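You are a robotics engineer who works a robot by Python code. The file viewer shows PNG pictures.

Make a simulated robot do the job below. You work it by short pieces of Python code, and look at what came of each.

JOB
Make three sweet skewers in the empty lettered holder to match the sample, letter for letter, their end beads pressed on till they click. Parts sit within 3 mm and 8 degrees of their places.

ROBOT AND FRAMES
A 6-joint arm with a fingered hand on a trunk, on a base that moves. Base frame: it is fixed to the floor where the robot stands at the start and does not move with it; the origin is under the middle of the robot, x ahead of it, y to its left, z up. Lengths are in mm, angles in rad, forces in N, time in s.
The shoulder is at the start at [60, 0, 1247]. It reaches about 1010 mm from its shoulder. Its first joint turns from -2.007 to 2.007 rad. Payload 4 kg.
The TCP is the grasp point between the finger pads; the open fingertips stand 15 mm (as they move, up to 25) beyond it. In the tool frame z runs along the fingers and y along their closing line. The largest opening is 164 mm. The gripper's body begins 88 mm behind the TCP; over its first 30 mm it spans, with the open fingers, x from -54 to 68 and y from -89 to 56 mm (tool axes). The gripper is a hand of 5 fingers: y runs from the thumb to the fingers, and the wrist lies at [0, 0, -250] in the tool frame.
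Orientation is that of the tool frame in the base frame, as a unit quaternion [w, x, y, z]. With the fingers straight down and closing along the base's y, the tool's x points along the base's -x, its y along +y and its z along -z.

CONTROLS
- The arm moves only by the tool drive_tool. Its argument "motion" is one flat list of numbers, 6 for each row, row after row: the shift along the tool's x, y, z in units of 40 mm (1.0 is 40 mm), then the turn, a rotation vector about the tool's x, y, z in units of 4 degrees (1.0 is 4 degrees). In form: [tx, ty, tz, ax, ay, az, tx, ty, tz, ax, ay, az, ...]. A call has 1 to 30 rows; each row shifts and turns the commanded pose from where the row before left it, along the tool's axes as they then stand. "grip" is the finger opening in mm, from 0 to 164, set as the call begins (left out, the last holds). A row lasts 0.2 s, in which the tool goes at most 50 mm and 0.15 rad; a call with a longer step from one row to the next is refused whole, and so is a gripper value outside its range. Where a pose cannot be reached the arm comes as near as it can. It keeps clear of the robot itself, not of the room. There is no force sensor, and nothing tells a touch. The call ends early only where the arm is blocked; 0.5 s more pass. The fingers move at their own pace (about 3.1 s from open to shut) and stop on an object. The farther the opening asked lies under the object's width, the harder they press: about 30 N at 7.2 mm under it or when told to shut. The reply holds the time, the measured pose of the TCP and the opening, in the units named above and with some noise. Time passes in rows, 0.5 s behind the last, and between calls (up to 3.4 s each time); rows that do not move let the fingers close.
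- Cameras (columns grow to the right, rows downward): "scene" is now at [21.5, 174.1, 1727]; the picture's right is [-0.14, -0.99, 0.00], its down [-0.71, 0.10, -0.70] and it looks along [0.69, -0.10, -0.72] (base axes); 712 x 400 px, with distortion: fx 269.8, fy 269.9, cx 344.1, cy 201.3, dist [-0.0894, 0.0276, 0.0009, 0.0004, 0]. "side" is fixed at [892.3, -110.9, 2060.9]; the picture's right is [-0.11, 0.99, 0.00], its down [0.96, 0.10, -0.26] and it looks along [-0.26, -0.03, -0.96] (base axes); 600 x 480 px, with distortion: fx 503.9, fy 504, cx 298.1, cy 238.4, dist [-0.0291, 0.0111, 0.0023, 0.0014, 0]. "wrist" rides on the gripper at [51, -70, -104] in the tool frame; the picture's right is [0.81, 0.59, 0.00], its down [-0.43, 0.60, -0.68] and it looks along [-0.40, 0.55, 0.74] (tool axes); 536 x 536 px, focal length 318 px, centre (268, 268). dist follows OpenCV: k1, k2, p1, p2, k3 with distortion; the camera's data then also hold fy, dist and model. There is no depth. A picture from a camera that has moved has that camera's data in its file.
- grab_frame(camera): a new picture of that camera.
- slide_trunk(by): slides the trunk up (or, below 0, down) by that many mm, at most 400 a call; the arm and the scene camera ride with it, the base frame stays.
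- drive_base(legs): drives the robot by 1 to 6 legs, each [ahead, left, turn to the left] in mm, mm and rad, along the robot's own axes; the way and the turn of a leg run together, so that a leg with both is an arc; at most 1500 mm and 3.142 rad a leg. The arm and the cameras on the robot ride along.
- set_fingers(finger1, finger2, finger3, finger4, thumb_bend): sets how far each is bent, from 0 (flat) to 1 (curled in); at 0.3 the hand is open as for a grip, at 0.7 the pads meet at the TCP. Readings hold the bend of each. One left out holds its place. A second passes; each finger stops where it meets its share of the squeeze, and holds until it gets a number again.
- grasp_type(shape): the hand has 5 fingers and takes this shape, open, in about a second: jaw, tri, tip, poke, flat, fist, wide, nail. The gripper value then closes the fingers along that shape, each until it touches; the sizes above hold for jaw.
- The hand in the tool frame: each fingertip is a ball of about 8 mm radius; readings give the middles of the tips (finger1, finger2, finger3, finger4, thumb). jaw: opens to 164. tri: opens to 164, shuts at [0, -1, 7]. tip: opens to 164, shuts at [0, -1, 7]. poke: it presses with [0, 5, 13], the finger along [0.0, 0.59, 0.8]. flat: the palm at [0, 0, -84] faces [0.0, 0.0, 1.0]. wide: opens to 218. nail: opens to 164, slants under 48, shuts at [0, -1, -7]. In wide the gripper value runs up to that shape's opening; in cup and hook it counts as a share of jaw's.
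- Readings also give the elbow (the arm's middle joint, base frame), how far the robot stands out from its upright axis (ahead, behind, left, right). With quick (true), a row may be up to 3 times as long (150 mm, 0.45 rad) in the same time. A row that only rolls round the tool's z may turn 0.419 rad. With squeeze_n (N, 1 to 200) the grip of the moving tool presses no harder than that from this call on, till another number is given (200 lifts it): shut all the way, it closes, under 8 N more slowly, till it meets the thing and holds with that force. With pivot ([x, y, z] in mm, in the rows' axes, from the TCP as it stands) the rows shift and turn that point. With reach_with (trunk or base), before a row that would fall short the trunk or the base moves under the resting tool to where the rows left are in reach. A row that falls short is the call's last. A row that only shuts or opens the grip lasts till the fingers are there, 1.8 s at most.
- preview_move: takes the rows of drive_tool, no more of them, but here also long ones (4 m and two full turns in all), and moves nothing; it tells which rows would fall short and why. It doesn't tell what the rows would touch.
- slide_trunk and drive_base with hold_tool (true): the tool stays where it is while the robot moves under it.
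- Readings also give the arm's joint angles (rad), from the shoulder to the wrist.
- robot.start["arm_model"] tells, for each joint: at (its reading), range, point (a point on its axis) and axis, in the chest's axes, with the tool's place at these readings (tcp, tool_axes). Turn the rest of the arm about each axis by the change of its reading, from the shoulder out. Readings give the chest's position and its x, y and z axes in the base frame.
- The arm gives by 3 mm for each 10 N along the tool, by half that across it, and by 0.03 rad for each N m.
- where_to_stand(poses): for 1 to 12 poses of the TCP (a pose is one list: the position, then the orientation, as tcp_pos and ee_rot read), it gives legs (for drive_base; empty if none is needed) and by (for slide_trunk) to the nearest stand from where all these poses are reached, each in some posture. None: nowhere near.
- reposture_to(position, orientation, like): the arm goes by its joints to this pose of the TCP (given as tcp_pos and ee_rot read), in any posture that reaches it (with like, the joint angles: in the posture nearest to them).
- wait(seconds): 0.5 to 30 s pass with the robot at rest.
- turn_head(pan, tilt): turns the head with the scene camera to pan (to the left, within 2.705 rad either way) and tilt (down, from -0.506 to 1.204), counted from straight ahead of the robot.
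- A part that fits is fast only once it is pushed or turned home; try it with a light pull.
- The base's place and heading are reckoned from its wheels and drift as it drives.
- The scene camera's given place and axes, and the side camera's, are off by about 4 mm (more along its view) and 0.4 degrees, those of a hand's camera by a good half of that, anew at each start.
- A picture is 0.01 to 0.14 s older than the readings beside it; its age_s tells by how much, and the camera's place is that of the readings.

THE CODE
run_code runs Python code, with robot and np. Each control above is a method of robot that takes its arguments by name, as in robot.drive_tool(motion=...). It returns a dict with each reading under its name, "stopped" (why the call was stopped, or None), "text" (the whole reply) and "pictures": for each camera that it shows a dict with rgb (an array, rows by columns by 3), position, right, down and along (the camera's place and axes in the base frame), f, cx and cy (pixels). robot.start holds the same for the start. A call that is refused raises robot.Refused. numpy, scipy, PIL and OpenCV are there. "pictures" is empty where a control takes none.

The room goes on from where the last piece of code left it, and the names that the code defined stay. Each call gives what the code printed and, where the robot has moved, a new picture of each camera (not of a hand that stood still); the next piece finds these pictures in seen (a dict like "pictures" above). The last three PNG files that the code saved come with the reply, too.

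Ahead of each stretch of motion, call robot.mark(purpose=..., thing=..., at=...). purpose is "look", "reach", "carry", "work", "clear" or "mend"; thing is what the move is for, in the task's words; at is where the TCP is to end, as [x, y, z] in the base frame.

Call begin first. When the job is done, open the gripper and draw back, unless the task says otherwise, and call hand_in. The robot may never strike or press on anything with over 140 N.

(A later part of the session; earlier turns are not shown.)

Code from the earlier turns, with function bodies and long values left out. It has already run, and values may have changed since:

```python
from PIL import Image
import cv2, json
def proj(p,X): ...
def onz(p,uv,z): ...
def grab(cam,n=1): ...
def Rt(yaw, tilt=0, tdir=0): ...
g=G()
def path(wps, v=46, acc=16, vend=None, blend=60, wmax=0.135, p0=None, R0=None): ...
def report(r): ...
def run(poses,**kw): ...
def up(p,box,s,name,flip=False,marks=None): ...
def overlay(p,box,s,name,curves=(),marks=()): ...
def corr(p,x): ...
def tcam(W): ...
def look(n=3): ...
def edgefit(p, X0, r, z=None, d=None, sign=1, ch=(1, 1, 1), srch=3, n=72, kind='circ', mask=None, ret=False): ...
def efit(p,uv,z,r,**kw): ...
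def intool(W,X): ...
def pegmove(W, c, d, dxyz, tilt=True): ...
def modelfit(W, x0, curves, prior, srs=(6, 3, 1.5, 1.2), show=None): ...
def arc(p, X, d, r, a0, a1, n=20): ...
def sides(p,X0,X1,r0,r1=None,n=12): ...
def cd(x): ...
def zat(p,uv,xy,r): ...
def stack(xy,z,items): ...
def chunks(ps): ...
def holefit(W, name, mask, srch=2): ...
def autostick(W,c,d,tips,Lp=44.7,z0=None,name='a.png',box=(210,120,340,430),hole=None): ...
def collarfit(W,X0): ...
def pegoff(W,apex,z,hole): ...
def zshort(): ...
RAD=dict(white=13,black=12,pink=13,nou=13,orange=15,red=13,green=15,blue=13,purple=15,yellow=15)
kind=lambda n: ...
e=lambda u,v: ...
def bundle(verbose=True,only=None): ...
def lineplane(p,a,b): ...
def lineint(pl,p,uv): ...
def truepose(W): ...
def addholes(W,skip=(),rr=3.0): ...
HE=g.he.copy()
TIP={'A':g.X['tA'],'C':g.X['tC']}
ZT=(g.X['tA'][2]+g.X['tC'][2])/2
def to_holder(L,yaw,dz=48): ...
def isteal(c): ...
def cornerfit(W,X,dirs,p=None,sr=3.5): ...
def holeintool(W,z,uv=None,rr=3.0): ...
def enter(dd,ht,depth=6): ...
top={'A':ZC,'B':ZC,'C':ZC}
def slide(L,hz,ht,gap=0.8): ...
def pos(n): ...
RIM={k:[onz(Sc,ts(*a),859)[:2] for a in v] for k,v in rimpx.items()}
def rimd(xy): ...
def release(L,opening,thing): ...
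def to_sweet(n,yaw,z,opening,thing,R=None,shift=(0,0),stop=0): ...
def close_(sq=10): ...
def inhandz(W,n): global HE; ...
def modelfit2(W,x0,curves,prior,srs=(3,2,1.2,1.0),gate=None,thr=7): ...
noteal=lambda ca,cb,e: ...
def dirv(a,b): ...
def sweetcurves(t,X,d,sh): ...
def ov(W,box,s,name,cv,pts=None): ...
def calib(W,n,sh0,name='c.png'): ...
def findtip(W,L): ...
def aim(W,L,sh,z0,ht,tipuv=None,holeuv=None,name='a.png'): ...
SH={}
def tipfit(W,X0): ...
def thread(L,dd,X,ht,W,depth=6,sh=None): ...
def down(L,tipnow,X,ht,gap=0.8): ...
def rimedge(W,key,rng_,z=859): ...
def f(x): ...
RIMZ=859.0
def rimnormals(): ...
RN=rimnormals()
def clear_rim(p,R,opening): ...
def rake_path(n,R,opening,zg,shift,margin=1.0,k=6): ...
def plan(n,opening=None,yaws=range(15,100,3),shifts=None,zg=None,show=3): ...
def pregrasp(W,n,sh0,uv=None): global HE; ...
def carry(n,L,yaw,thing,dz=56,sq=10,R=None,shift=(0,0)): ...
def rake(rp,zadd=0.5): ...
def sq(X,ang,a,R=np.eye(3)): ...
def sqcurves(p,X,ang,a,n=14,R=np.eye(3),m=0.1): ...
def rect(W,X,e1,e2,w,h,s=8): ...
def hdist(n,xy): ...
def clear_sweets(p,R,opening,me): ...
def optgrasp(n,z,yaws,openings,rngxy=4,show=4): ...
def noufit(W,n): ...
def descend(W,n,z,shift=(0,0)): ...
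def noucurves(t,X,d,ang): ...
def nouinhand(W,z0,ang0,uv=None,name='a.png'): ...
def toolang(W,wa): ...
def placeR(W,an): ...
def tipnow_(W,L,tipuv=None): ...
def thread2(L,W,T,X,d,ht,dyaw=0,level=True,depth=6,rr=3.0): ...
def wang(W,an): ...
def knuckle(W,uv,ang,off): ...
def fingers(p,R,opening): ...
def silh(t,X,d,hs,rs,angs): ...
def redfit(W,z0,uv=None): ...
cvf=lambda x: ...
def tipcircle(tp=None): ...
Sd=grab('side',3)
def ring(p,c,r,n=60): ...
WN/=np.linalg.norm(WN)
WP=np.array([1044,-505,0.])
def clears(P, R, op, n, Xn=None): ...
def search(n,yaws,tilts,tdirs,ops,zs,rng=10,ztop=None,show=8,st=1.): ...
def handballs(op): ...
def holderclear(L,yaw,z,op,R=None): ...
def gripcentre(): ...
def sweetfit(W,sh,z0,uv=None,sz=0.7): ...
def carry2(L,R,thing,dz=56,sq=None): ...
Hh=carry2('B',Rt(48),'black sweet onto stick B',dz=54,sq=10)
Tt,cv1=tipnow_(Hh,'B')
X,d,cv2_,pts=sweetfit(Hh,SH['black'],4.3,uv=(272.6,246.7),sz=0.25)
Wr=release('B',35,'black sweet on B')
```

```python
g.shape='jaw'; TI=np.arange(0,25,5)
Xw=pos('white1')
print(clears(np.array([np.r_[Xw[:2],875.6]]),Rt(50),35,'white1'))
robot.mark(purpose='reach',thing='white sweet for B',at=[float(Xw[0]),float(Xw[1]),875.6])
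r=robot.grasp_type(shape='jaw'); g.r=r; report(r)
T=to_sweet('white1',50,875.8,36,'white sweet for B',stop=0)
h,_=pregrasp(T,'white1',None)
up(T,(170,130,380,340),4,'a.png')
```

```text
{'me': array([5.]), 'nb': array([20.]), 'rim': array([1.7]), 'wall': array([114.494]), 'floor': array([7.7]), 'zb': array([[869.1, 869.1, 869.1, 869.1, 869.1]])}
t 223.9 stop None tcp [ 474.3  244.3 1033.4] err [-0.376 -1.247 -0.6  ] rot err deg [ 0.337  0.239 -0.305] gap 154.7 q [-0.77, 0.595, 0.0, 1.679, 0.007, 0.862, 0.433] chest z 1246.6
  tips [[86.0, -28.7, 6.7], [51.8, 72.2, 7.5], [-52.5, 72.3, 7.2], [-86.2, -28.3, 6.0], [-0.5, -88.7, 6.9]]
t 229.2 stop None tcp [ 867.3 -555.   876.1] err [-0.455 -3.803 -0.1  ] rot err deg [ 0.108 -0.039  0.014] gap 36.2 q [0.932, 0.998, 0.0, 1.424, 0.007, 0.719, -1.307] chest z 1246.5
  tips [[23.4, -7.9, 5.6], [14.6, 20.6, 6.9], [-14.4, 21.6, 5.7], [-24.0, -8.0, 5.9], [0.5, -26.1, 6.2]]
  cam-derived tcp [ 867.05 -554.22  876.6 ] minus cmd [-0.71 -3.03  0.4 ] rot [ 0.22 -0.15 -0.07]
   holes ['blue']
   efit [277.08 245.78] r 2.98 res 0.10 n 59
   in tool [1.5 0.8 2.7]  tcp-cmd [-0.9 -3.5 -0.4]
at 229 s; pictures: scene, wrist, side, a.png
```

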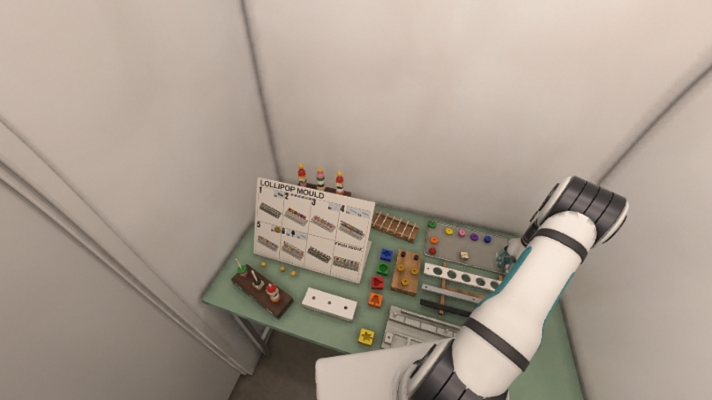

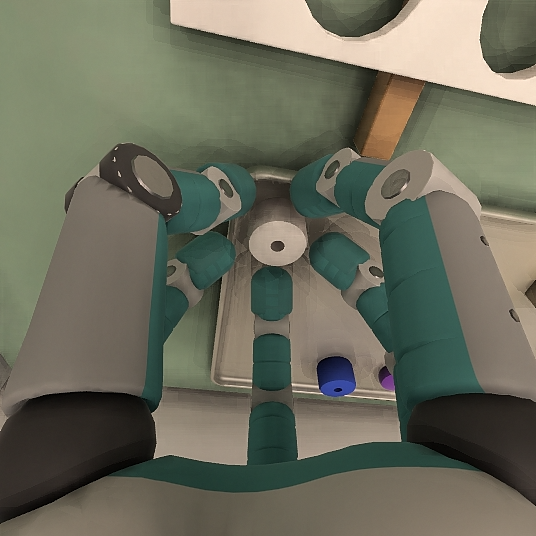

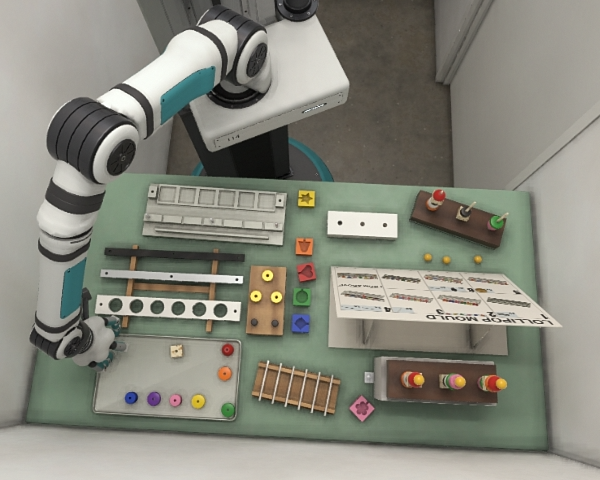

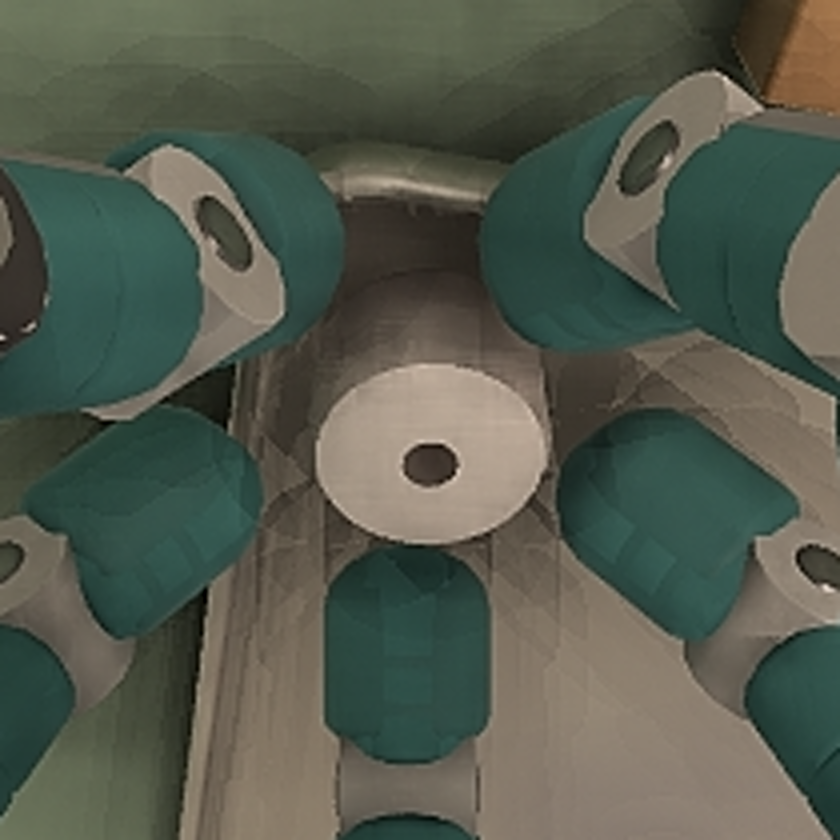

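```python
for y in (44,48,52,57): print(y,holderclear('B',y,958,38))
Hh=carry('white1','B',48,'white sweet onto stick B',dz=61)
Tt,cv1=tipnow_(Hh,'B'); X,d,cv2_,pts=sweetfit(Hh,SH['white'],2.5)
print((Tt-(Hh['tp']+Hh['tR']@(X+20*d))).round(2),Tt); ov(Hh,(220,160,330,300),8,'a.png',cv1+cv2_,pts)
```

```text
44 {'A': 4.9, 'C': 13.2}
48 {'A': 6.4, 'C': 9.9}
52 {'A': 8.7, 'C': 6.7}
57 {'A': 12.5, 'C': 3.0}
t 230.2 stop None tcp [ 867.1 -553.7  876. ] err [-0.655 -2.503 -0.2  ] rot err deg [-0.039 -0.108  0.014] gap 21.0 q [0.932, 0.998, 0.0, 1.422, 0.003, 0.717, -1.306] chest z 1246.4
  tips [[17.0, -6.1, 8.3], [10.0, 16.4, 8.1], [-11.1, 15.8, 7.2], [-19.0, -6.2, 6.7], [0.6, -20.1, 7.2]]
  cam-derived tcp [ 867.69 -554.42  877.18] minus cmd [-0.07 -3.22  0.98] rot [ 0.07 -0.24 -0.02]
t 235.4 stop None tcp [ 476.   246.2 1059.6] err [-0.611  1.113 -0.354] rot err deg [ 0.255  0.025 -0.198] gap 22.4 q [-0.77, 0.555, 0.0, 1.669, 0.002, 0.911, 0.436] chest z 1246.8
  tips [[17.3, -6.1, 5.6], [10.9, 14.2, 6.6], [-10.6, 14.9, 5.5], [-16.8, -6.3, 6.2], [0.3, -17.7, 6.1]]
  cam-derived tcp [ 475.98  246.61 1060.6 ] minus cmd [-0.63  1.53  0.65] rot [ 0.3  -0.07 -0.32]
   tip px [270.77 179.45] shift from guess [ 0.05 -0.12 -0.08  0.  ] res 0.03 n 36/36
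   hole px [272.01 249.28] r 2.92 res 0.10 n 59 tool [-1.22  0.97  2.5 ]
   sweet top [-1.12  0.85  2.32] tilt deg [0.1 0.3] res 0.13 n 118 centre [ 0.2 -0.2  6. ]
[ -1.48  -0.47 -39.31] [475.965 246.04  998.47 ]
at 235 s; pictures: scene, wrist, side, a.png
```

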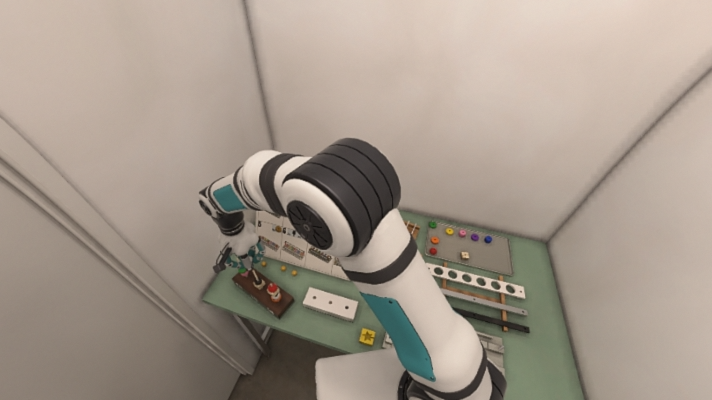

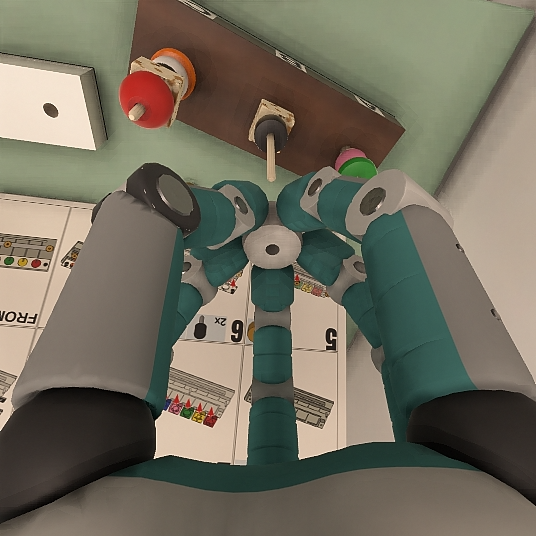

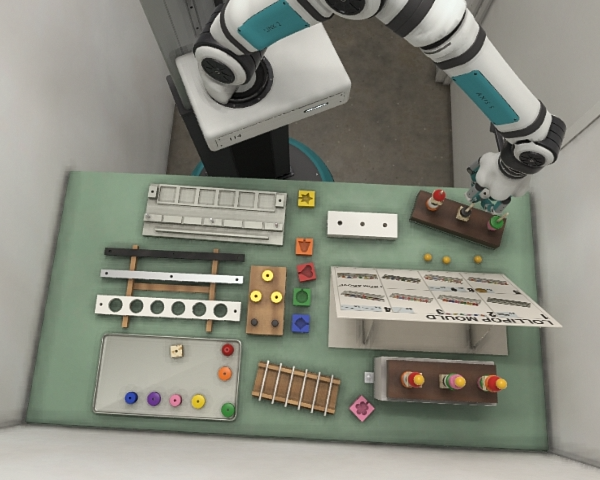

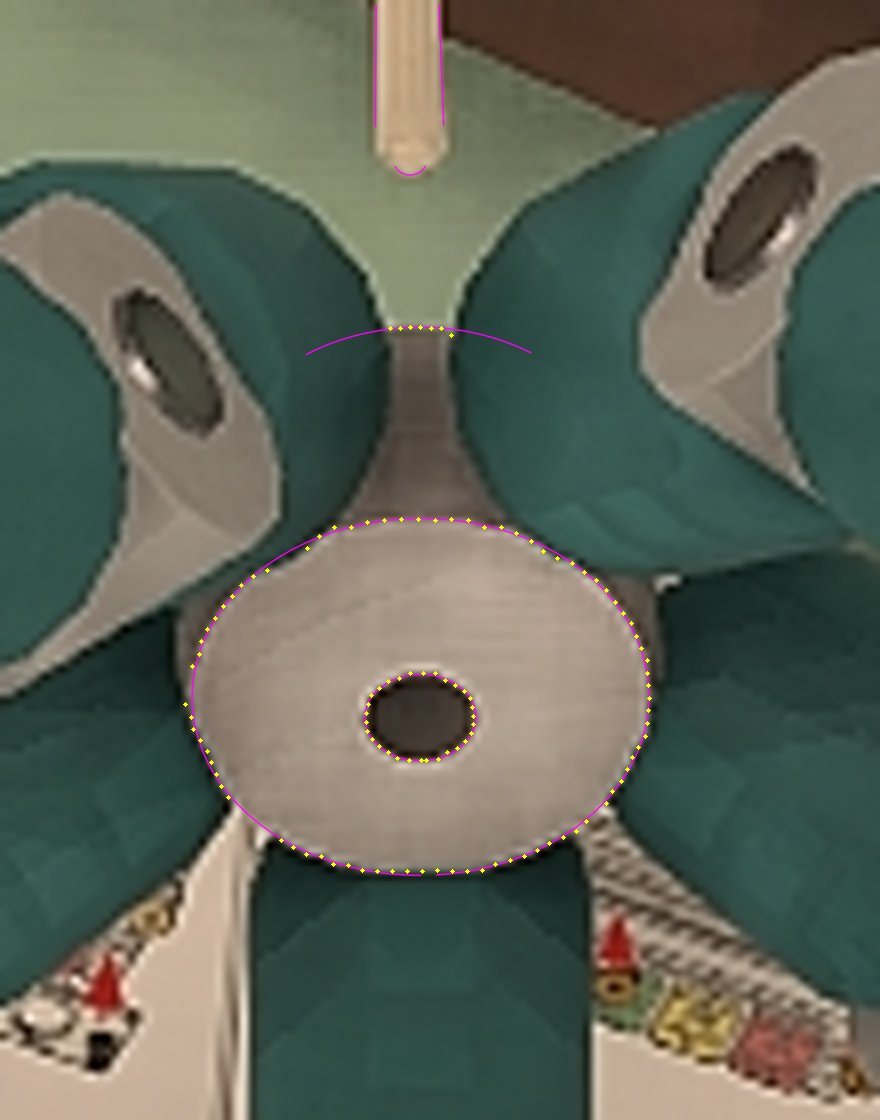

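```python
X,_=holeintool(Hh,1.9,None,2.94)
Wd=thread2('B',Hh,Tt,X,d,20,level=False,rr=2.94); print(top)
print(rimd(pos('green2')[:2]),pos('green2'),(pos('green2')-WP)@WN)
res=search('green2',range(12,100,6),[4,6,8],[3,25,48],[38,41,44],[873,874,875,876],rng=4,st=2,show=8)
```

```text
hole px [272.05 249.3 ] r 2.90 res 0.10 n 59 tool [-0.94  0.58  1.9 ]
   mouth -> tip [ -1.16  -0.39 -39.73]
t 237.1 stop None tcp [ 474.   244.2 1014.4] err [-1.447 -0.498  0.177] rot err deg [ 0.255  0.025 -0.198] gap 22.4 q [-0.771, 0.625, 0.0, 1.688, 0.002, 0.822, 0.436] chest z 1246.8
  tips [[17.3, -6.1, 5.6], [10.9, 14.2, 6.6], [-10.6, 14.9, 5.5], [-16.8, -6.3, 6.2], [0.3, -17.7, 6.1]]
  cam-derived tcp [ 473.45  243.97 1014.9 ] minus cmd [-2.   -0.73  0.68] rot [ 0.33  0.07 -0.39]
   hole px [272.08 249.31] r 2.91 res 0.08 n 59 tool [-0.93  0.6   1.9 ]
   short by 0.4, sweet shifted 0.0
t 238.5 stop None tcp [473.7 244.8 957.9] err [-1.539  0.369 -0.5  ] rot err deg [ 0.255  0.025 -0.198] gap 22.4 q [-0.771, 0.726, 0.0, 1.684, 0.003, 0.724, 0.436] chest z 1246.8
  tips [[16.5, -4.4, 6.5], [9.9, 14.7, 6.7], [-10.6, 14.9, 5.5], [-16.8, -6.3, 6.2], [0.3, -17.7, 6.1]]
  cam-derived tcp [474.97 244.35 958.7 ] minus cmd [-0.27 -0.08  0.3 ] rot [ 0.28 -0.07 -0.28]
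   seated; short by -0.1
{'A': 934.9, 'B': 954.9, 'C': 984.9}
[157.531  20.456 306.792  18.031] [ 981.21  -256.     862.732] 50.77971872818133
(-1.69, 72, 8, 3, 41, 873, [-4.0, -2.0], {'me': 0.9, 'nb': 11.5, 'rim': 0.7, 'wall': 2.2, 'floor': 1.2, 'zb': [862.6, 865.5, 869.9, 869.6, 865.1]})
(-1.84, 72, 8, 3, 38, 873, [-4.0, 0.0], {'me': 0.7, 'nb': 13.5, 'rim': 1.1, 'wall': 3.3, 'floor': 1.4, 'zb': [862.8, 865.6, 869.7, 869.5, 865.2]})
(-1.96, 72, 8, 3, 41, 874, [-4.0, -2.0], {'me': 0.9, 'nb': 12.3, 'rim': 1.5, 'wall': 2.2, 'floor': 2.2, 'zb': [863.6, 866.5, 870.9, 870.6, 866.1]})
(-1.99, 78, 8, 3, 41, 873, [-4.0, 0.0], {'me': 1.9, 'nb': 11.6, 'rim': 1.3, 'wall': 1.8, 'floor': 1.2, 'zb': [862.6, 865.1, 869.6, 869.9, 865.5]})
(-2.02, 72, 6, 3, 38, 873, [-4.0, 0.0], {'me': 0.8, 'nb': 13.9, 'rim': 1.3, 'wall': 1.4, 'floor': 2.3, 'zb': [863.7, 865.8, 868.9, 868.7, 865.5]})
(-2.05, 72, 8, 25, 38, 873, [-4.0, 0.0], {'me': 0.6, 'nb': 11.6, 'rim': 1.1, 'wall': 2.9, 'floor': 1.8, 'zb': [863.2, 867.0, 870.3, 868.4, 864.0]})
(-2.1, 78, 8, 3, 38, 873, [-4.0, 0.0], {'me': 0.4, 'nb': 12.7, 'rim': 0.3, 'wall': 3.0, 'floor': 1.4, 'zb': [862.8, 865.2, 869.5, 869.7, 865.6]})
(-2.11, 72, 8, 3, 38, 874, [-4.0, 0.0], {'me': 0.7, 'nb': 14.3, 'rim': 1.9, 'wall': 3.3, 'floor': 2.4, 'zb': [863.8, 866.6, 870.7, 870.5, 866.2]})
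at 239 s; pictures: scene, wrist, side, b.png
```

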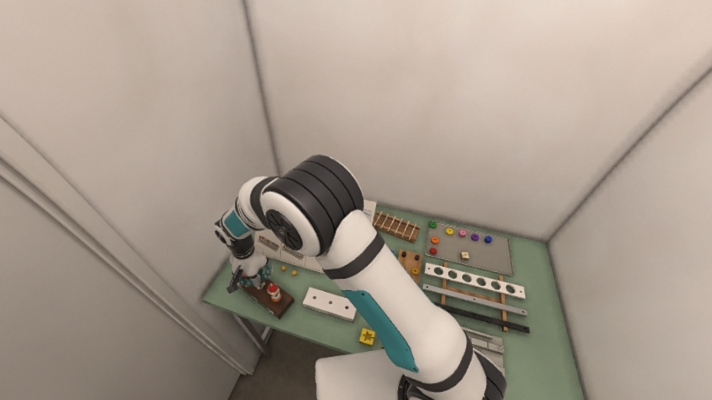

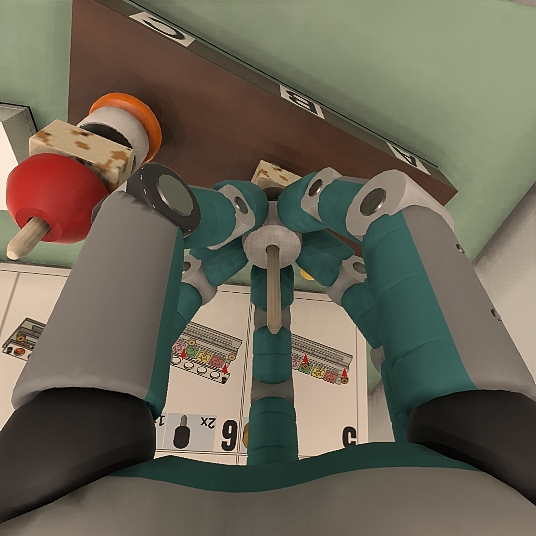

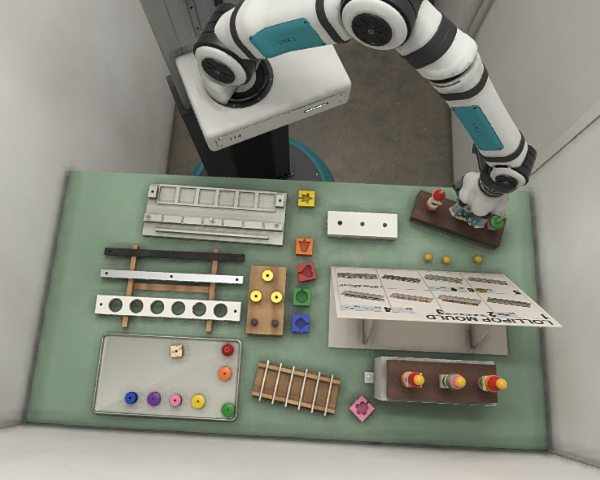

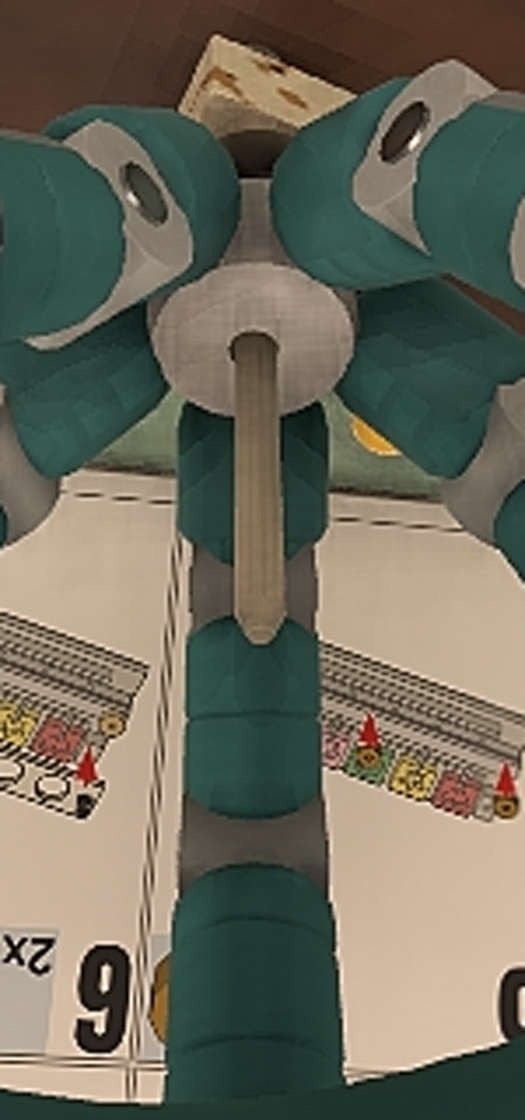

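```python
from scipy.optimize import minimize
def Rtv(yaw,tv): return Rt(yaw,float(np.hypot(*tv)),float(np.degrees(np.arctan2(tv[1],tv[0]))))
def bez(p0,p1,p2,k): 
    s=np.linspace(0,1,k)[:,None]; return (1-s)**2*np.array(p0)+2*s*(1-s)*np.array(p1)+s**2*np.array(p2)
def rakeopt(n,offs,yaws,op,w,rimm=0.9,wallm=2.2,zend=868.6):
    X=pos(n); k=len(offs)
    def pose(v,i):
        R=Rtv(yaws[i],v[1:]); return np.r_[X[:2]+offs[i]-(R@[0,0,6.5])[:2],v[0]],R
    def ev(x):
        V=x.reshape(k,3); out=[]
        for i in range(k):
            p,R=pose(V[i],i); C,rad=handballs(op); Q=p+C@R.T
            d_=np.min([(Q[TI,:2]-RIM[q][0])@RN[q] for q in RIM],0)
            rim=np.hypot(np.maximum(np.maximum(d_-2.5,-1.5-d_),0),np.maximum(Q[TI,2]-RIMZ,0))-8.4
            out.append((Q[TI,2],np.r_[rim-rimm,(Q-WP)@WN-rad-wallm,Q[TI,2]-(zend-6.5)]))
        return out
    def f(x):
        V=x.reshape(k,3); return sum((o[0]-862)@w for o in ev(x))/k+0.03*(np.diff(V,2,axis=0)**2).sum()+0.01*(np.diff(V,axis=0)**2).sum()+0.3*(V[-1,1:]**2).sum()
    x0=np.array([[877-6*i/k,8*(1-i/(k-1)),1] for i in range(k)]).ravel()
    s=minimize(f,x0,method='SLSQP',constraints={'type':'ineq','fun':lambda x:np.concatenate([o[1] for o in ev(x)])},options={'maxiter':150})
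    V=s.x.reshape(k,3); P=[pose(V[i],i) for i in range(k)]; D=X[:2].copy(); Rd=RAD[kind(n)]
    for i,(p,R) in enumerate(P):
        o=clears(p[None],R,op,n); C,_=handballs(op); Q=(p+C@R.T)[TI]
        for it in range(20):
            for q in Q:
                hz=max(q[2]-(X[2]-0.4),0); rc=Rd+np.sqrt(max(8.1**2-hz**2,0)) if hz<8.1 else 0; v=D-q[:2]; L_=np.linalg.norm(v)
                if L_<rc: D=D+v/L_*(rc-L_)*0.7
        print(i,offs[i].round(1),V[i].round(1),{a:b[0].round(1).tolist() for a,b in o.items() if a!='me'},'disc-hand',(D-X[:2]-offs[i]).round(1))
    return P,V
offs=bez((-3,0.5),(-11,-3),(-11,-19),9)
P,V=rakeopt('green2',offs,np.full(9,75.),35,np.array([0.1,0.5,1,0.4,0.1]))
```

```text
0 [-3.   0.5] [873.2   5.1   1.4] {'nb': 14.0, 'rim': 0.9, 'wall': 2.2, 'floor': 3.0, 'zb': [864.4, 866.5, 868.9, 868.3, 865.6]} disc-hand [ 3.  -0.5]
1 [-4.9 -0.6] [873.5   3.4   1.4] {'nb': 14.0, 'rim': 0.9, 'wall': 2.6, 'floor': 4.1, 'zb': [865.5, 867.1, 868.6, 868.0, 866.1]} disc-hand [4.9 0.6]
2 [-6.5 -2. ] [873.7   1.8   2. ] {'nb': 13.2, 'rim': 0.9, 'wall': 2.9, 'floor': 4.7, 'zb': [866.3, 867.7, 868.4, 867.4, 866.1]} disc-hand [5.7 1.2]
3 [-7.9 -3.9] [873.5   0.5   3. ] {'nb': 11.7, 'rim': 0.9, 'wall': 3.3, 'floor': 4.3, 'zb': [866.7, 868.2, 868.0, 866.5, 865.7]} disc-hand [5.3 1.2]
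4 [-9.  -6.1] [873.   -0.4   4.1] {'nb': 9.6, 'rim': 0.9, 'wall': 3.3, 'floor': 3.4, 'zb': [866.6, 868.3, 867.6, 865.4, 864.8]} disc-hand [4.3 1.5]
5 [-9.9 -8.8] [872.5  -0.9   5.2] {'nb': 7.5, 'rim': 0.9, 'wall': 2.2, 'floor': 2.5, 'zb': [866.3, 868.3, 867.2, 864.4, 863.9]} disc-hand [3.1 2.5]
6 [-10.5 -11.8] [872.1  -1.1   5.2] {'nb': 5.1, 'rim': 0.9, 'wall': 2.2, 'floor': 2.2, 'zb': [866.0, 868.0, 866.8, 864.0, 863.6]} disc-hand [1.6 4.1]
7 [-10.9 -15.2] [871.2  -1.    3.6] {'nb': 2.7, 'rim': 0.9, 'wall': 2.5, 'floor': 1.9, 'zb': [865.1, 866.4, 865.4, 863.5, 863.3]} disc-hand [0.8 4.1]
8 [-11. -19.] [868.7  -0.1   0.2] {'nb': 0.0, 'rim': 1.5, 'wall': 6.1, 'floor': 0.7, 'zb': [862.2, 862.3, 862.2, 862.1, 862.1]} disc-hand [0.8 2.9]
at 239 s; pictures: none, as the robot has not moved
```

```python
offs=bez((-3,0),(-13,-3),(-15,-16),10); yaws=np.r_[75,75,76,77.5,79.5,81.5,83.5,85,86,86]
P,V=rakeopt('green2',offs,yaws,35,np.array([0.1,0.5,1,0.4,0.1]))
```

```text
0 [-3.  0.] [873.3   5.    1.9] {'nb': 13.5, 'rim': 0.9, 'wall': 2.2, 'floor': 3.2, 'zb': [864.6, 866.8, 869.1, 868.3, 865.5]} disc-hand [3. 0.]
1 [-5.1 -0.8] [873.5   3.6   1.8] {'nb': 13.5, 'rim': 0.9, 'wall': 3.1, 'floor': 4.0, 'zb': [865.4, 867.2, 868.8, 867.9, 865.8]} disc-hand [5.1 0.8]
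2 [-7.  -1.8] [873.5   2.1   2.4] {'nb': 12.7, 'rim': 0.9, 'wall': 3.2, 'floor': 4.4, 'zb': [866.0, 867.7, 868.4, 867.2, 865.8]} disc-hand [6.  1.2]
3 [-8.8 -3.1] [873.3   0.8   3.5] {'nb': 11.2, 'rim': 0.9, 'wall': 3.0, 'floor': 3.9, 'zb': [866.3, 868.1, 868.1, 866.3, 865.3]} disc-hand [5.3 1.5]
4 [-10.3  -4.6] [872.9  -0.3   4.7] {'nb': 9.1, 'rim': 0.9, 'wall': 2.8, 'floor': 3.0, 'zb': [866.2, 868.3, 867.7, 865.3, 864.4]} disc-hand [4.6 1.7]
5 [-11.6  -6.4] [872.3  -1.2   5.8] {'nb': 6.9, 'rim': 0.9, 'wall': 2.6, 'floor': 1.9, 'zb': [865.9, 868.3, 867.3, 864.2, 863.3]} disc-hand [4.  1.8]
6 [-12.8  -8.4] [872.   -1.6   6.2] {'nb': 5.4, 'rim': 0.9, 'wall': 2.2, 'floor': 1.5, 'zb': [865.7, 868.3, 867.1, 863.8, 862.9]} disc-hand [3.7 2. ]
7 [-13.7 -10.7] [871.8  -1.8   5.5] {'nb': 4.2, 'rim': 0.9, 'wall': 2.2, 'floor': 1.6, 'zb': [865.6, 867.9, 866.7, 863.7, 863.0]} disc-hand [3.  2.2]
8 [-14.5 -13.2] [871.4  -1.5   3.5] {'nb': 2.8, 'rim': 0.9, 'wall': 3.4, 'floor': 2.0, 'zb': [865.2, 866.6, 865.7, 863.7, 863.4]} disc-hand [1.8 2.5]
9 [-15. -16.] [870.   -0.2   0.2] {'nb': 1.7, 'rim': 0.9, 'wall': 4.9, 'floor': 2.0, 'zb': [863.6, 863.7, 863.5, 863.4, 863.4]} disc-hand [0.4 3. ]
at 239 s; pictures: none, as the robot has not moved
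```

```python
offs=bez((-3,0),(-15,-3),(-19,-17.2),10); yaws=np.r_[75,75,76,77.5,79.5,81.5,83.5,85.5,87,88]
P,V=rakeopt('green2',offs,yaws,35,np.array([0.0,0.35,0.5,0.05,0.0]))
```

```text
0 [-3.  0.] [873.4   5.    1.6] {'nb': 13.7, 'rim': 0.9, 'wall': 2.2, 'floor': 3.3, 'zb': [864.7, 866.8, 869.2, 868.5, 865.7]} disc-hand [3. 0.]
1 [-5.6 -0.8] [873.5   3.2   1.7] {'nb': 13.7, 'rim': 0.9, 'wall': 3.2, 'floor': 4.1, 'zb': [865.5, 867.2, 868.6, 867.8, 865.9]} disc-hand [5.6 0.8]
2 [-7.9 -1.9] [873.6   1.5   2.1] {'nb': 13.2, 'rim': 0.9, 'wall': 3.6, 'floor': 4.6, 'zb': [866.3, 867.7, 868.2, 867.2, 866.0]} disc-hand [5.8 1. ]
3 [-10.1  -3.2] [873.6   0.2   2.5] {'nb': 12.4, 'rim': 0.9, 'wall': 3.9, 'floor': 4.6, 'zb': [866.9, 868.1, 868.0, 866.7, 866.0]} disc-hand [5.3 1.2]
4 [-12.1  -4.9] [873.6  -0.7   2.7] {'nb': 11.4, 'rim': 0.9, 'wall': 4.2, 'floor': 4.6, 'zb': [867.2, 868.3, 867.7, 866.2, 866.0]} disc-hand [4.9 1.4]
5 [-13.9  -6.8] [873.4  -1.5   2.8] {'nb': 10.0, 'rim': 0.9, 'wall': 2.6, 'floor': 4.3, 'zb': [867.4, 868.3, 867.3, 865.7, 865.8]} disc-hand [4.5 1.5]
6 [-15.4  -9. ] [873.3  -2.    2.7] {'nb': 8.2, 'rim': 0.9, 'wall': 2.2, 'floor': 4.1, 'zb': [867.4, 868.3, 867.1, 865.5, 865.7]} disc-hand [4.3 1.6]
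7 [-16.8 -11.4] [872.8  -2.1   2.3] {'nb': 6.2, 'rim': 0.9, 'wall': 3.3, 'floor': 3.7, 'zb': [867.0, 867.7, 866.5, 865.1, 865.4]} disc-hand [3.8 1.5]
8 [-18.  -14.2] [871.5  -1.4   1.4] {'nb': 3.9, 'rim': 0.9, 'wall': 6.5, 'floor': 2.8, 'zb': [865.5, 865.9, 865.1, 864.2, 864.4]} disc-hand [3.  1.4]
9 [-19.  -17.2] [869.4  -0.1   0. ] {'nb': 1.2, 'rim': 1.8, 'wall': 8.3, 'floor': 1.5, 'zb': [863.0, 863.0, 862.9, 862.9, 862.9]} disc-hand [1.9 1.6]
at 239 s; pictures: none, as the robot has not moved
```

```python
def rakeposes(n,offs,yaws,tv,op,zend=868.6,rimm=0.9):
    X=pos(n); P=[]
    for i in range(len(offs)):
        R=Rtv(yaws[i],tv[i]); p=np.r_[X[:2]+offs[i]-(R@[0,0,6.5])[:2],zend]
        while True:
            o=clears(p[None],R,op,n)
            if o['rim'][0]>=rimm and o['zb'].min()>=zend-6.55: break
            p[2]+=0.1
        P.append((p,R)); print(i,offs[i].round(1),p[2].round(1),{a:b[0].round(1).tolist() for a,b in o.items() if a!='me'})
    return P
offs=bez((-3,0),(-16,-3),(-21,-17),10); yaws=np.r_[75,75,76,77.5,79.5,81.5,84,86.5,88.5,90]
tv=np.c_[[5.8,4,2.4,1.2,0.5,0.1,0,0,0,0],[1.6,1.7,2,2.2,2.2,2,1.7,1.2,0.6,0]]
P=rakeposes('green2',offs,yaws,tv,35)
Wr=release('B',36,'white sweet on B')
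T=to_sweet('green2',75,873.6,35,'green disc for B',R=P[0][1],shift=(-5,0),stop=9)
h,_=pregrasp(T,'green2',None)
up(T,(150,110,400,360),4,'a.png')
```

```text
0 [-3.  0.] 873.6 {'nb': 13.8, 'rim': 0.9, 'wall': 2.9, 'floor': 3.1, 'zb': [864.5, 866.9, 869.6, 868.9, 865.8]}
1 [-5.8 -0.8] 873.7 {'nb': 13.8, 'rim': 1.0, 'wall': 4.1, 'floor': 4.0, 'zb': [865.4, 867.3, 869.1, 868.3, 866.0]}
2 [-8.4 -1.9] 873.8 {'nb': 13.4, 'rim': 1.0, 'wall': 4.8, 'floor': 4.8, 'zb': [866.2, 867.7, 868.7, 867.7, 866.2]}
3 [-10.8  -3.2] 874.0 {'nb': 12.9, 'rim': 1.0, 'wall': 5.4, 'floor': 5.0, 'zb': [866.9, 868.2, 868.6, 867.5, 866.4]}
4 [-13.   -4.8] 874.1 {'nb': 12.3, 'rim': 1.0, 'wall': 6.0, 'floor': 5.2, 'zb': [867.3, 868.4, 868.4, 867.3, 866.6]}
5 [-15.   -6.7] 874.1 {'nb': 10.9, 'rim': 1.0, 'wall': 6.8, 'floor': 5.3, 'zb': [867.4, 868.4, 868.3, 867.2, 866.7]}
6 [-16.8  -8.9] 874.2 {'nb': 9.4, 'rim': 1.0, 'wall': 7.5, 'floor': 5.6, 'zb': [867.5, 868.4, 868.3, 867.4, 867.0]}
7 [-18.4 -11.3] 873.8 {'nb': 7.6, 'rim': 0.9, 'wall': 8.1, 'floor': 5.4, 'zb': [867.2, 867.8, 867.7, 867.1, 866.8]}
8 [-19.8 -14. ] 872.2 {'nb': 5.1, 'rim': 1.0, 'wall': 8.9, 'floor': 4.0, 'zb': [865.6, 865.9, 865.9, 865.6, 865.4]}
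9 [-21. -17.] 868.6 {'nb': 1.0, 'rim': 1.6, 'wall': 9.7, 'floor': 0.7, 'zb': [862.1, 862.1, 862.1, 862.1, 862.1]}
t 240.7 stop None tcp [ 474.8  243.8 1034.8] err [-0.439 -0.631  0.8  ] rot err deg [ 0.362 -0.016 -0.198] gap 36.3 q [-0.771, 0.59, 0.0, 1.684, 0.002, 0.859, 0.436] chest z 1246.7
  tips [[24.0, -7.8, 6.5], [14.8, 20.9, 6.9], [-15.3, 22.4, 6.1], [-24.8, -8.3, 6.5], [0.2, -25.3, 6.8]]
  cam-derived tcp [ 474.33  243.95 1034.7 ] minus cmd [-0.91 -0.48  0.7 ] rot [ 0.36 -0.06 -0.25]
t 246.2 stop None tcp [ 975.9 -255.5  882.3] err [-1.91 -1.   -0.7 ] rot err deg [-0.03   0.051 -0.304] gap 35.9 q [0.445, 1.054, 0.0, 1.292, 0.037, 0.693, -1.274] chest z 1245.9
  tips [[24.0, -7.8, 6.5], [14.6, 19.8, 6.5], [-15.3, 21.7, 5.8], [-24.0, -7.5, 6.5], [0.2, -25.3, 6.8]]
  cam-derived tcp [ 976.84 -255.77  882.69] minus cmd [-0.97 -1.27 -0.31] rot [ 0.01  0.05 -0.3 ]
   holes ['orange2', 'yellow']
   efit [267.44 225.95] r 2.94 res 0.09 n 59
   in tool [-3.   0.  19.8]  tcp-cmd [-1.5 -1.2 -0.7]
at 246 s; pictures: scene, wrist, side, a.png
```

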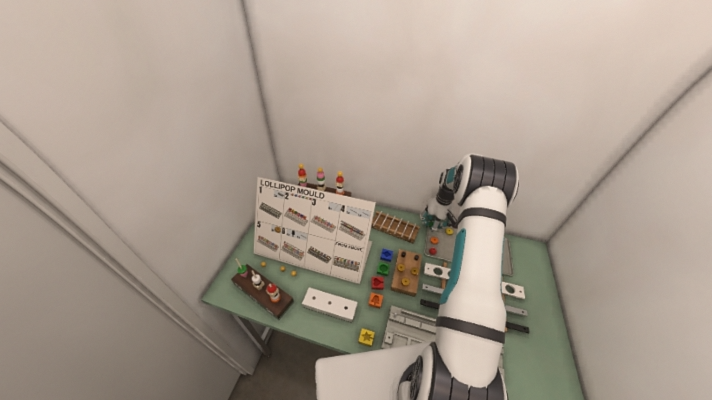

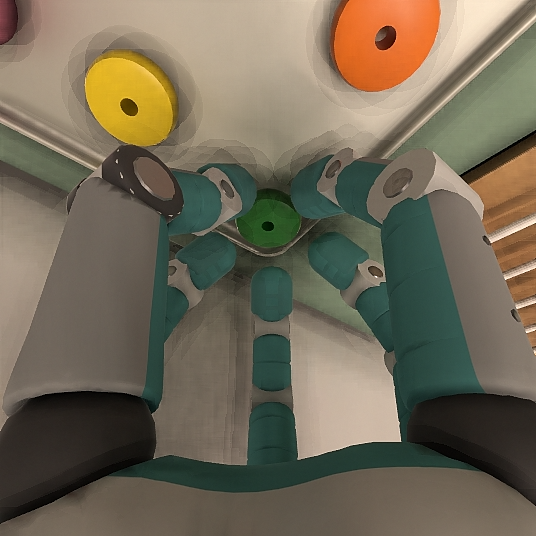

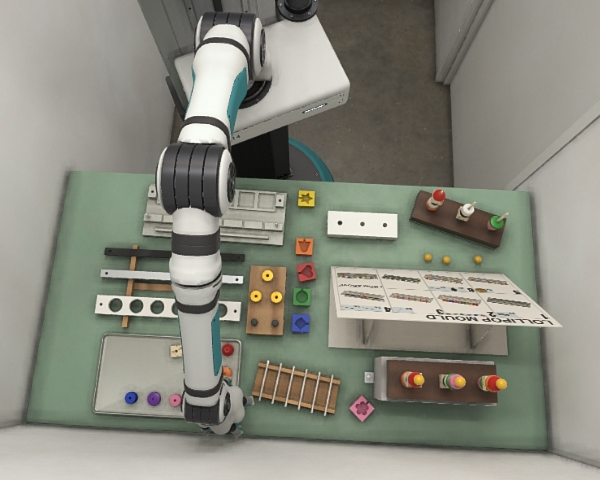

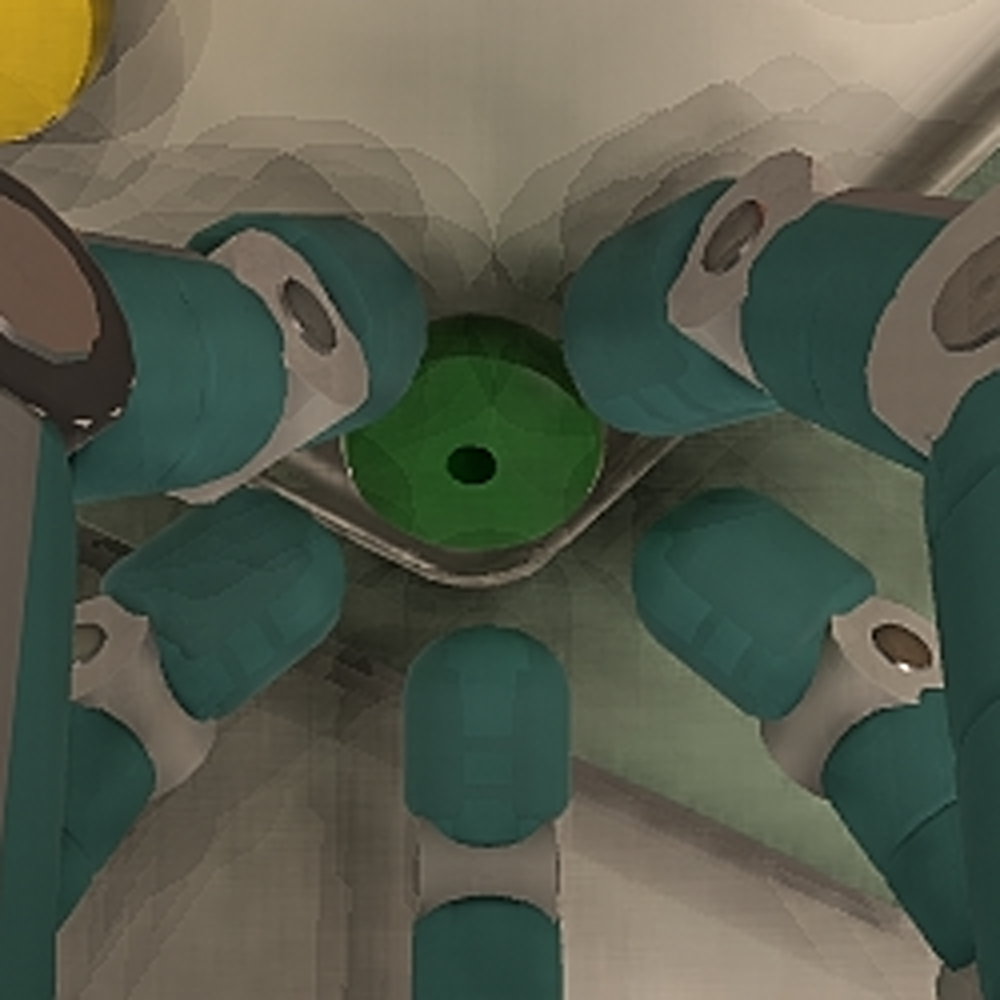

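```python
P=rakeposes('green2',offs,yaws,tv,35)
eo=np.array([-1.5,-1.3,-0.3])
robot.mark(purpose='reach',thing='green disc for B, drawn out of the corner',at=P[-1][0].tolist())
ps=[((g.cp*0.55+0.45*(P[0][0]-eo)),g.cR),(P[0][0]-eo+[0,0,0.8],P[0][1])]+[(p-eo,R) for p,R in P[:8]]
r=run(ps); T2=look(); up(T2,(150,110,400,360),4,'a.png')
hz=T2['tp'][2]-862.9; print(hz,holeintool(T2,hz,proj(tcam(T2),np.array([-1.5,3,hz])))[0])
```

```text
0 [-3.  0.] 873.6 {'nb': 13.8, 'rim': 1.0, 'wall': 3.0, 'floor': 3.1, 'zb': [864.5, 866.9, 869.6, 868.9, 865.8]}
1 [-5.8 -0.8] 873.6 {'nb': 13.8, 'rim': 0.9, 'wall': 4.2, 'floor': 3.9, 'zb': [865.3, 867.2, 869.0, 868.2, 865.9]}
2 [-8.4 -1.9] 873.8 {'nb': 13.5, 'rim': 1.0, 'wall': 4.9, 'floor': 4.8, 'zb': [866.2, 867.7, 868.7, 867.7, 866.2]}
3 [-10.8  -3.2] 873.9 {'nb': 13.0, 'rim': 0.9, 'wall': 5.5, 'floor': 4.9, 'zb': [866.8, 868.1, 868.5, 867.4, 866.3]}
4 [-13.   -4.8] 874.1 {'nb': 12.4, 'rim': 1.0, 'wall': 6.1, 'floor': 5.2, 'zb': [867.3, 868.4, 868.4, 867.3, 866.6]}
5 [-15.   -6.7] 874.1 {'nb': 11.0, 'rim': 1.0, 'wall': 6.9, 'floor': 5.3, 'zb': [867.4, 868.4, 868.3, 867.2, 866.7]}
6 [-16.8  -8.9] 874.2 {'nb': 9.5, 'rim': 1.0, 'wall': 7.6, 'floor': 5.6, 'zb': [867.5, 868.4, 868.3, 867.4, 867.0]}
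7 [-18.4 -11.3] 873.8 {'nb': 7.8, 'rim': 0.9, 'wall': 8.2, 'floor': 5.4, 'zb': [867.2, 867.8, 867.7, 867.1, 866.8]}
8 [-19.8 -14. ] 872.2 {'nb': 5.2, 'rim': 0.9, 'wall': 9.0, 'floor': 4.0, 'zb': [865.6, 865.9, 865.9, 865.6, 865.4]}
9 [-21. -17.] 868.6 {'nb': 1.1, 'rim': 1.6, 'wall': 9.8, 'floor': 0.7, 'zb': [862.1, 862.1, 862.1, 862.1, 862.1]}
t 248.7 stop None tcp [ 962.9 -268.   874.4] err [-1.337 -1.877  0.3  ] rot err deg [ 0.171 -0.152 -0.4  ] gap 35.7 q [0.463, 1.091, 0.0, 1.237, 0.035, 0.808, -1.491] chest z 1245.9
  tips [[24.0, -7.8, 6.5], [16.2, 23.2, 7.3], [-14.0, 19.8, 6.2], [-24.0, -7.5, 6.5], [0.2, -25.3, 6.8]]
  cam-derived tcp [ 961.1  -266.95  875.36] minus cmd [-3.13 -0.83  1.26] rot [ 0.25 -0.25 -0.38]
   hole px [273.71 243.15] r 4.22 res 0.29 n 23 tool [-2.96  4.88 11.98]
11.980459256975678 [-2.958  4.878 11.98 ]
at 249 s; pictures: scene, wrist, side, a.png
```

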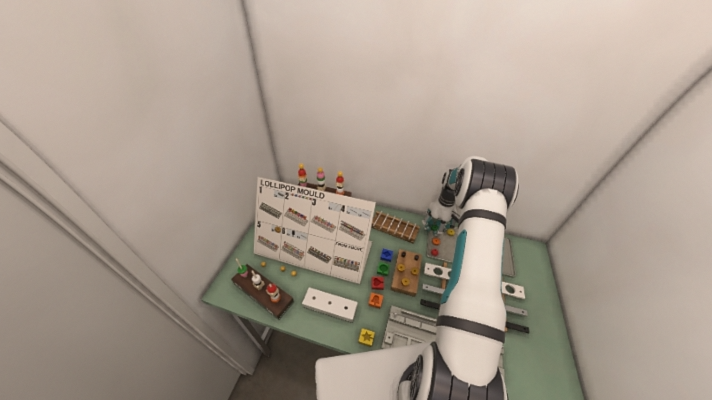

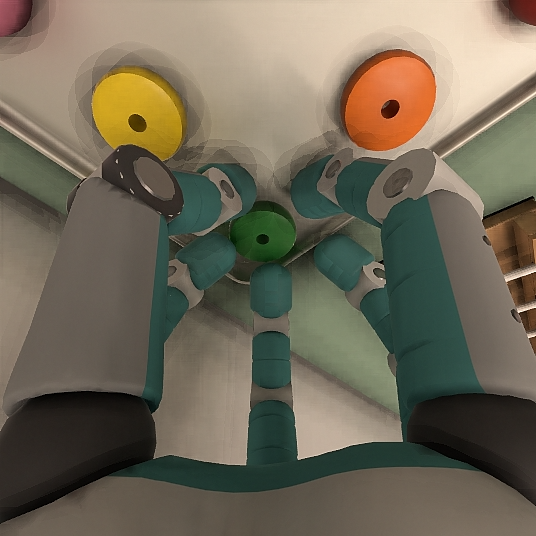

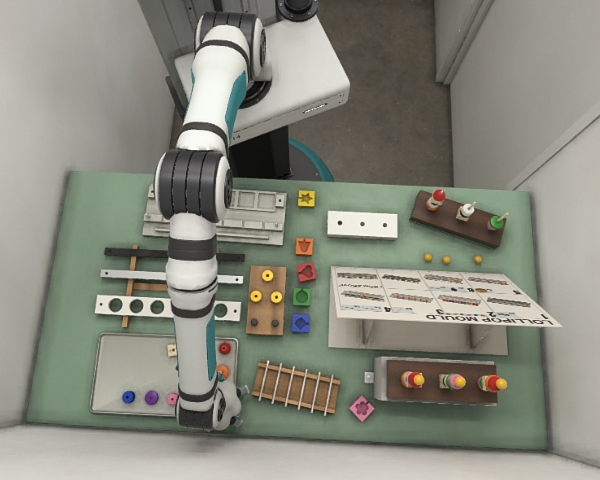

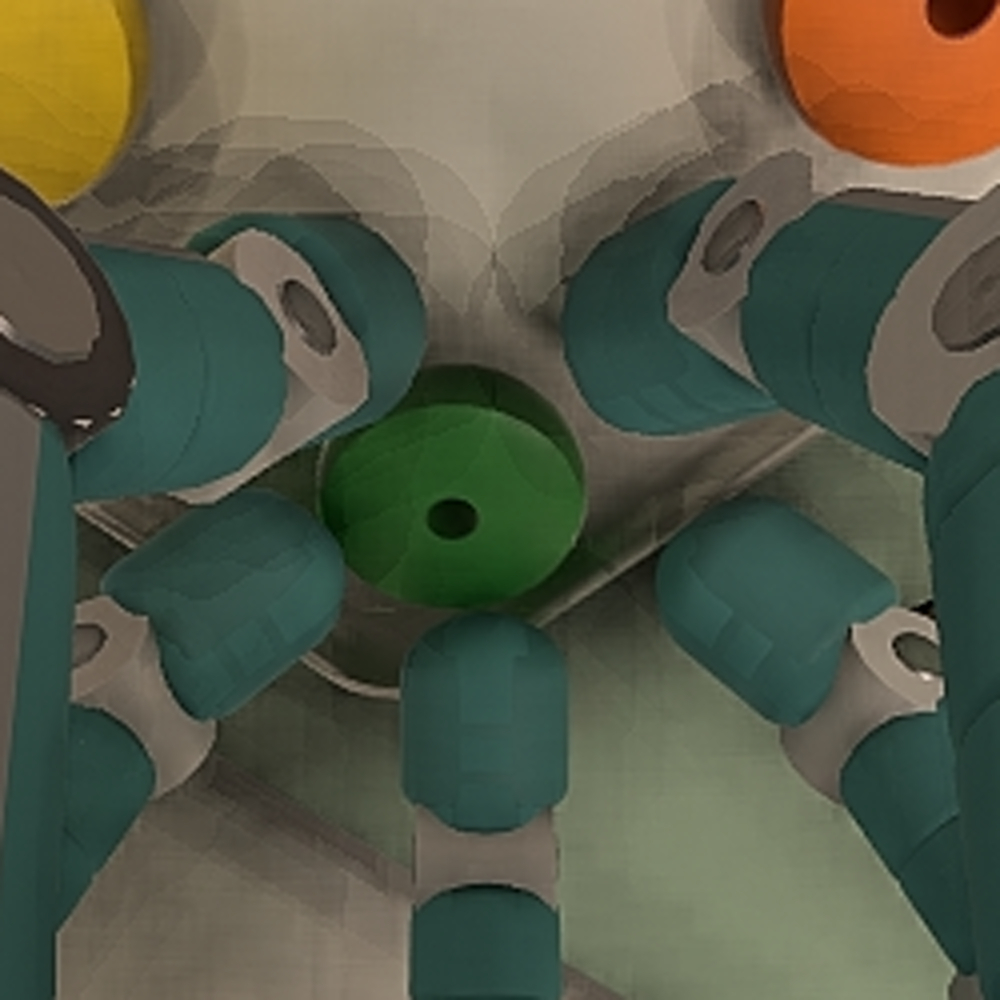

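```python
Sd2=grab('side',4)
a=cv2.resize(Sd['rgb'][320:430,80:260],None,fx=5,fy=5,interpolation=cv2.INTER_CUBIC); b=cv2.resize(Sd2['rgb'][320:430,80:260],None,fx=5,fy=5,interpolation=cv2.INTER_CUBIC)
Image.fromarray(np.vstack([a,b])).save('b.png')
p2=corr(T2,HE)
for n,uv in [('yellow',(137,122)),('orange2',(390,108)),('green2',(262.6,239))]:
    o=efit(p2,uv,862.9,3.0,srch=4); print(n,onz(p2,o,862.9).round(1),(onz(p2,o,862.9)-pos(n)).round(1))
tips=np.array(g.r['fingertips']); print((T2['tp']+tips@T2['tR'].T).round(1))
def rimline(p,k,z,dxy=(0,0),ext=60):
    a=RIM[k][0]; u=np.array([-RN[k][1],RN[k][0]]); s=np.linspace(-400,400,800); Q=a+np.array(dxy)+s[:,None]*u; Q=Q[np.linalg.norm(Q-g.p[:2],axis=1)<130]
    return proj(p,np.c_[Q,np.full(len(Q),z)])
pT=g.cams[id(T)]
overlay(T,(0,0,536,400),2,'a.png',[rimline(pT,k,859) for k in 'fl'])
overlay(T2,(0,0,536,400),2,'c.png',[rimline(p2,k,859) for k in 'fl'])
```

```text
efit [137.71 123.56] r 2.93 res 0.09 n 59
yellow [ 967.6 -332.7  862.9] [-3.  -6.8  0.1]
   efit [390.22 109.63] r 2.91 res 0.08 n 59
orange2 [ 900.  -281.8  862.9] [-3.1 -7.2 -0.1]
   efit [262.52 239.36] r 2.86 res 0.10 n 59
green2 [ 967.8 -267.4  862.9] [-13.3 -11.4   0. ]
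[[ 937.6 -273.5  868.1]
 [ 947.4 -243.1  868.1]
 [ 977.3 -248.5  869.2]
 [ 985.5 -276.4  868.2]
 [ 960.1 -292.5  867.5]]
at 249 s; pictures: b.png, a.png, c.png
```

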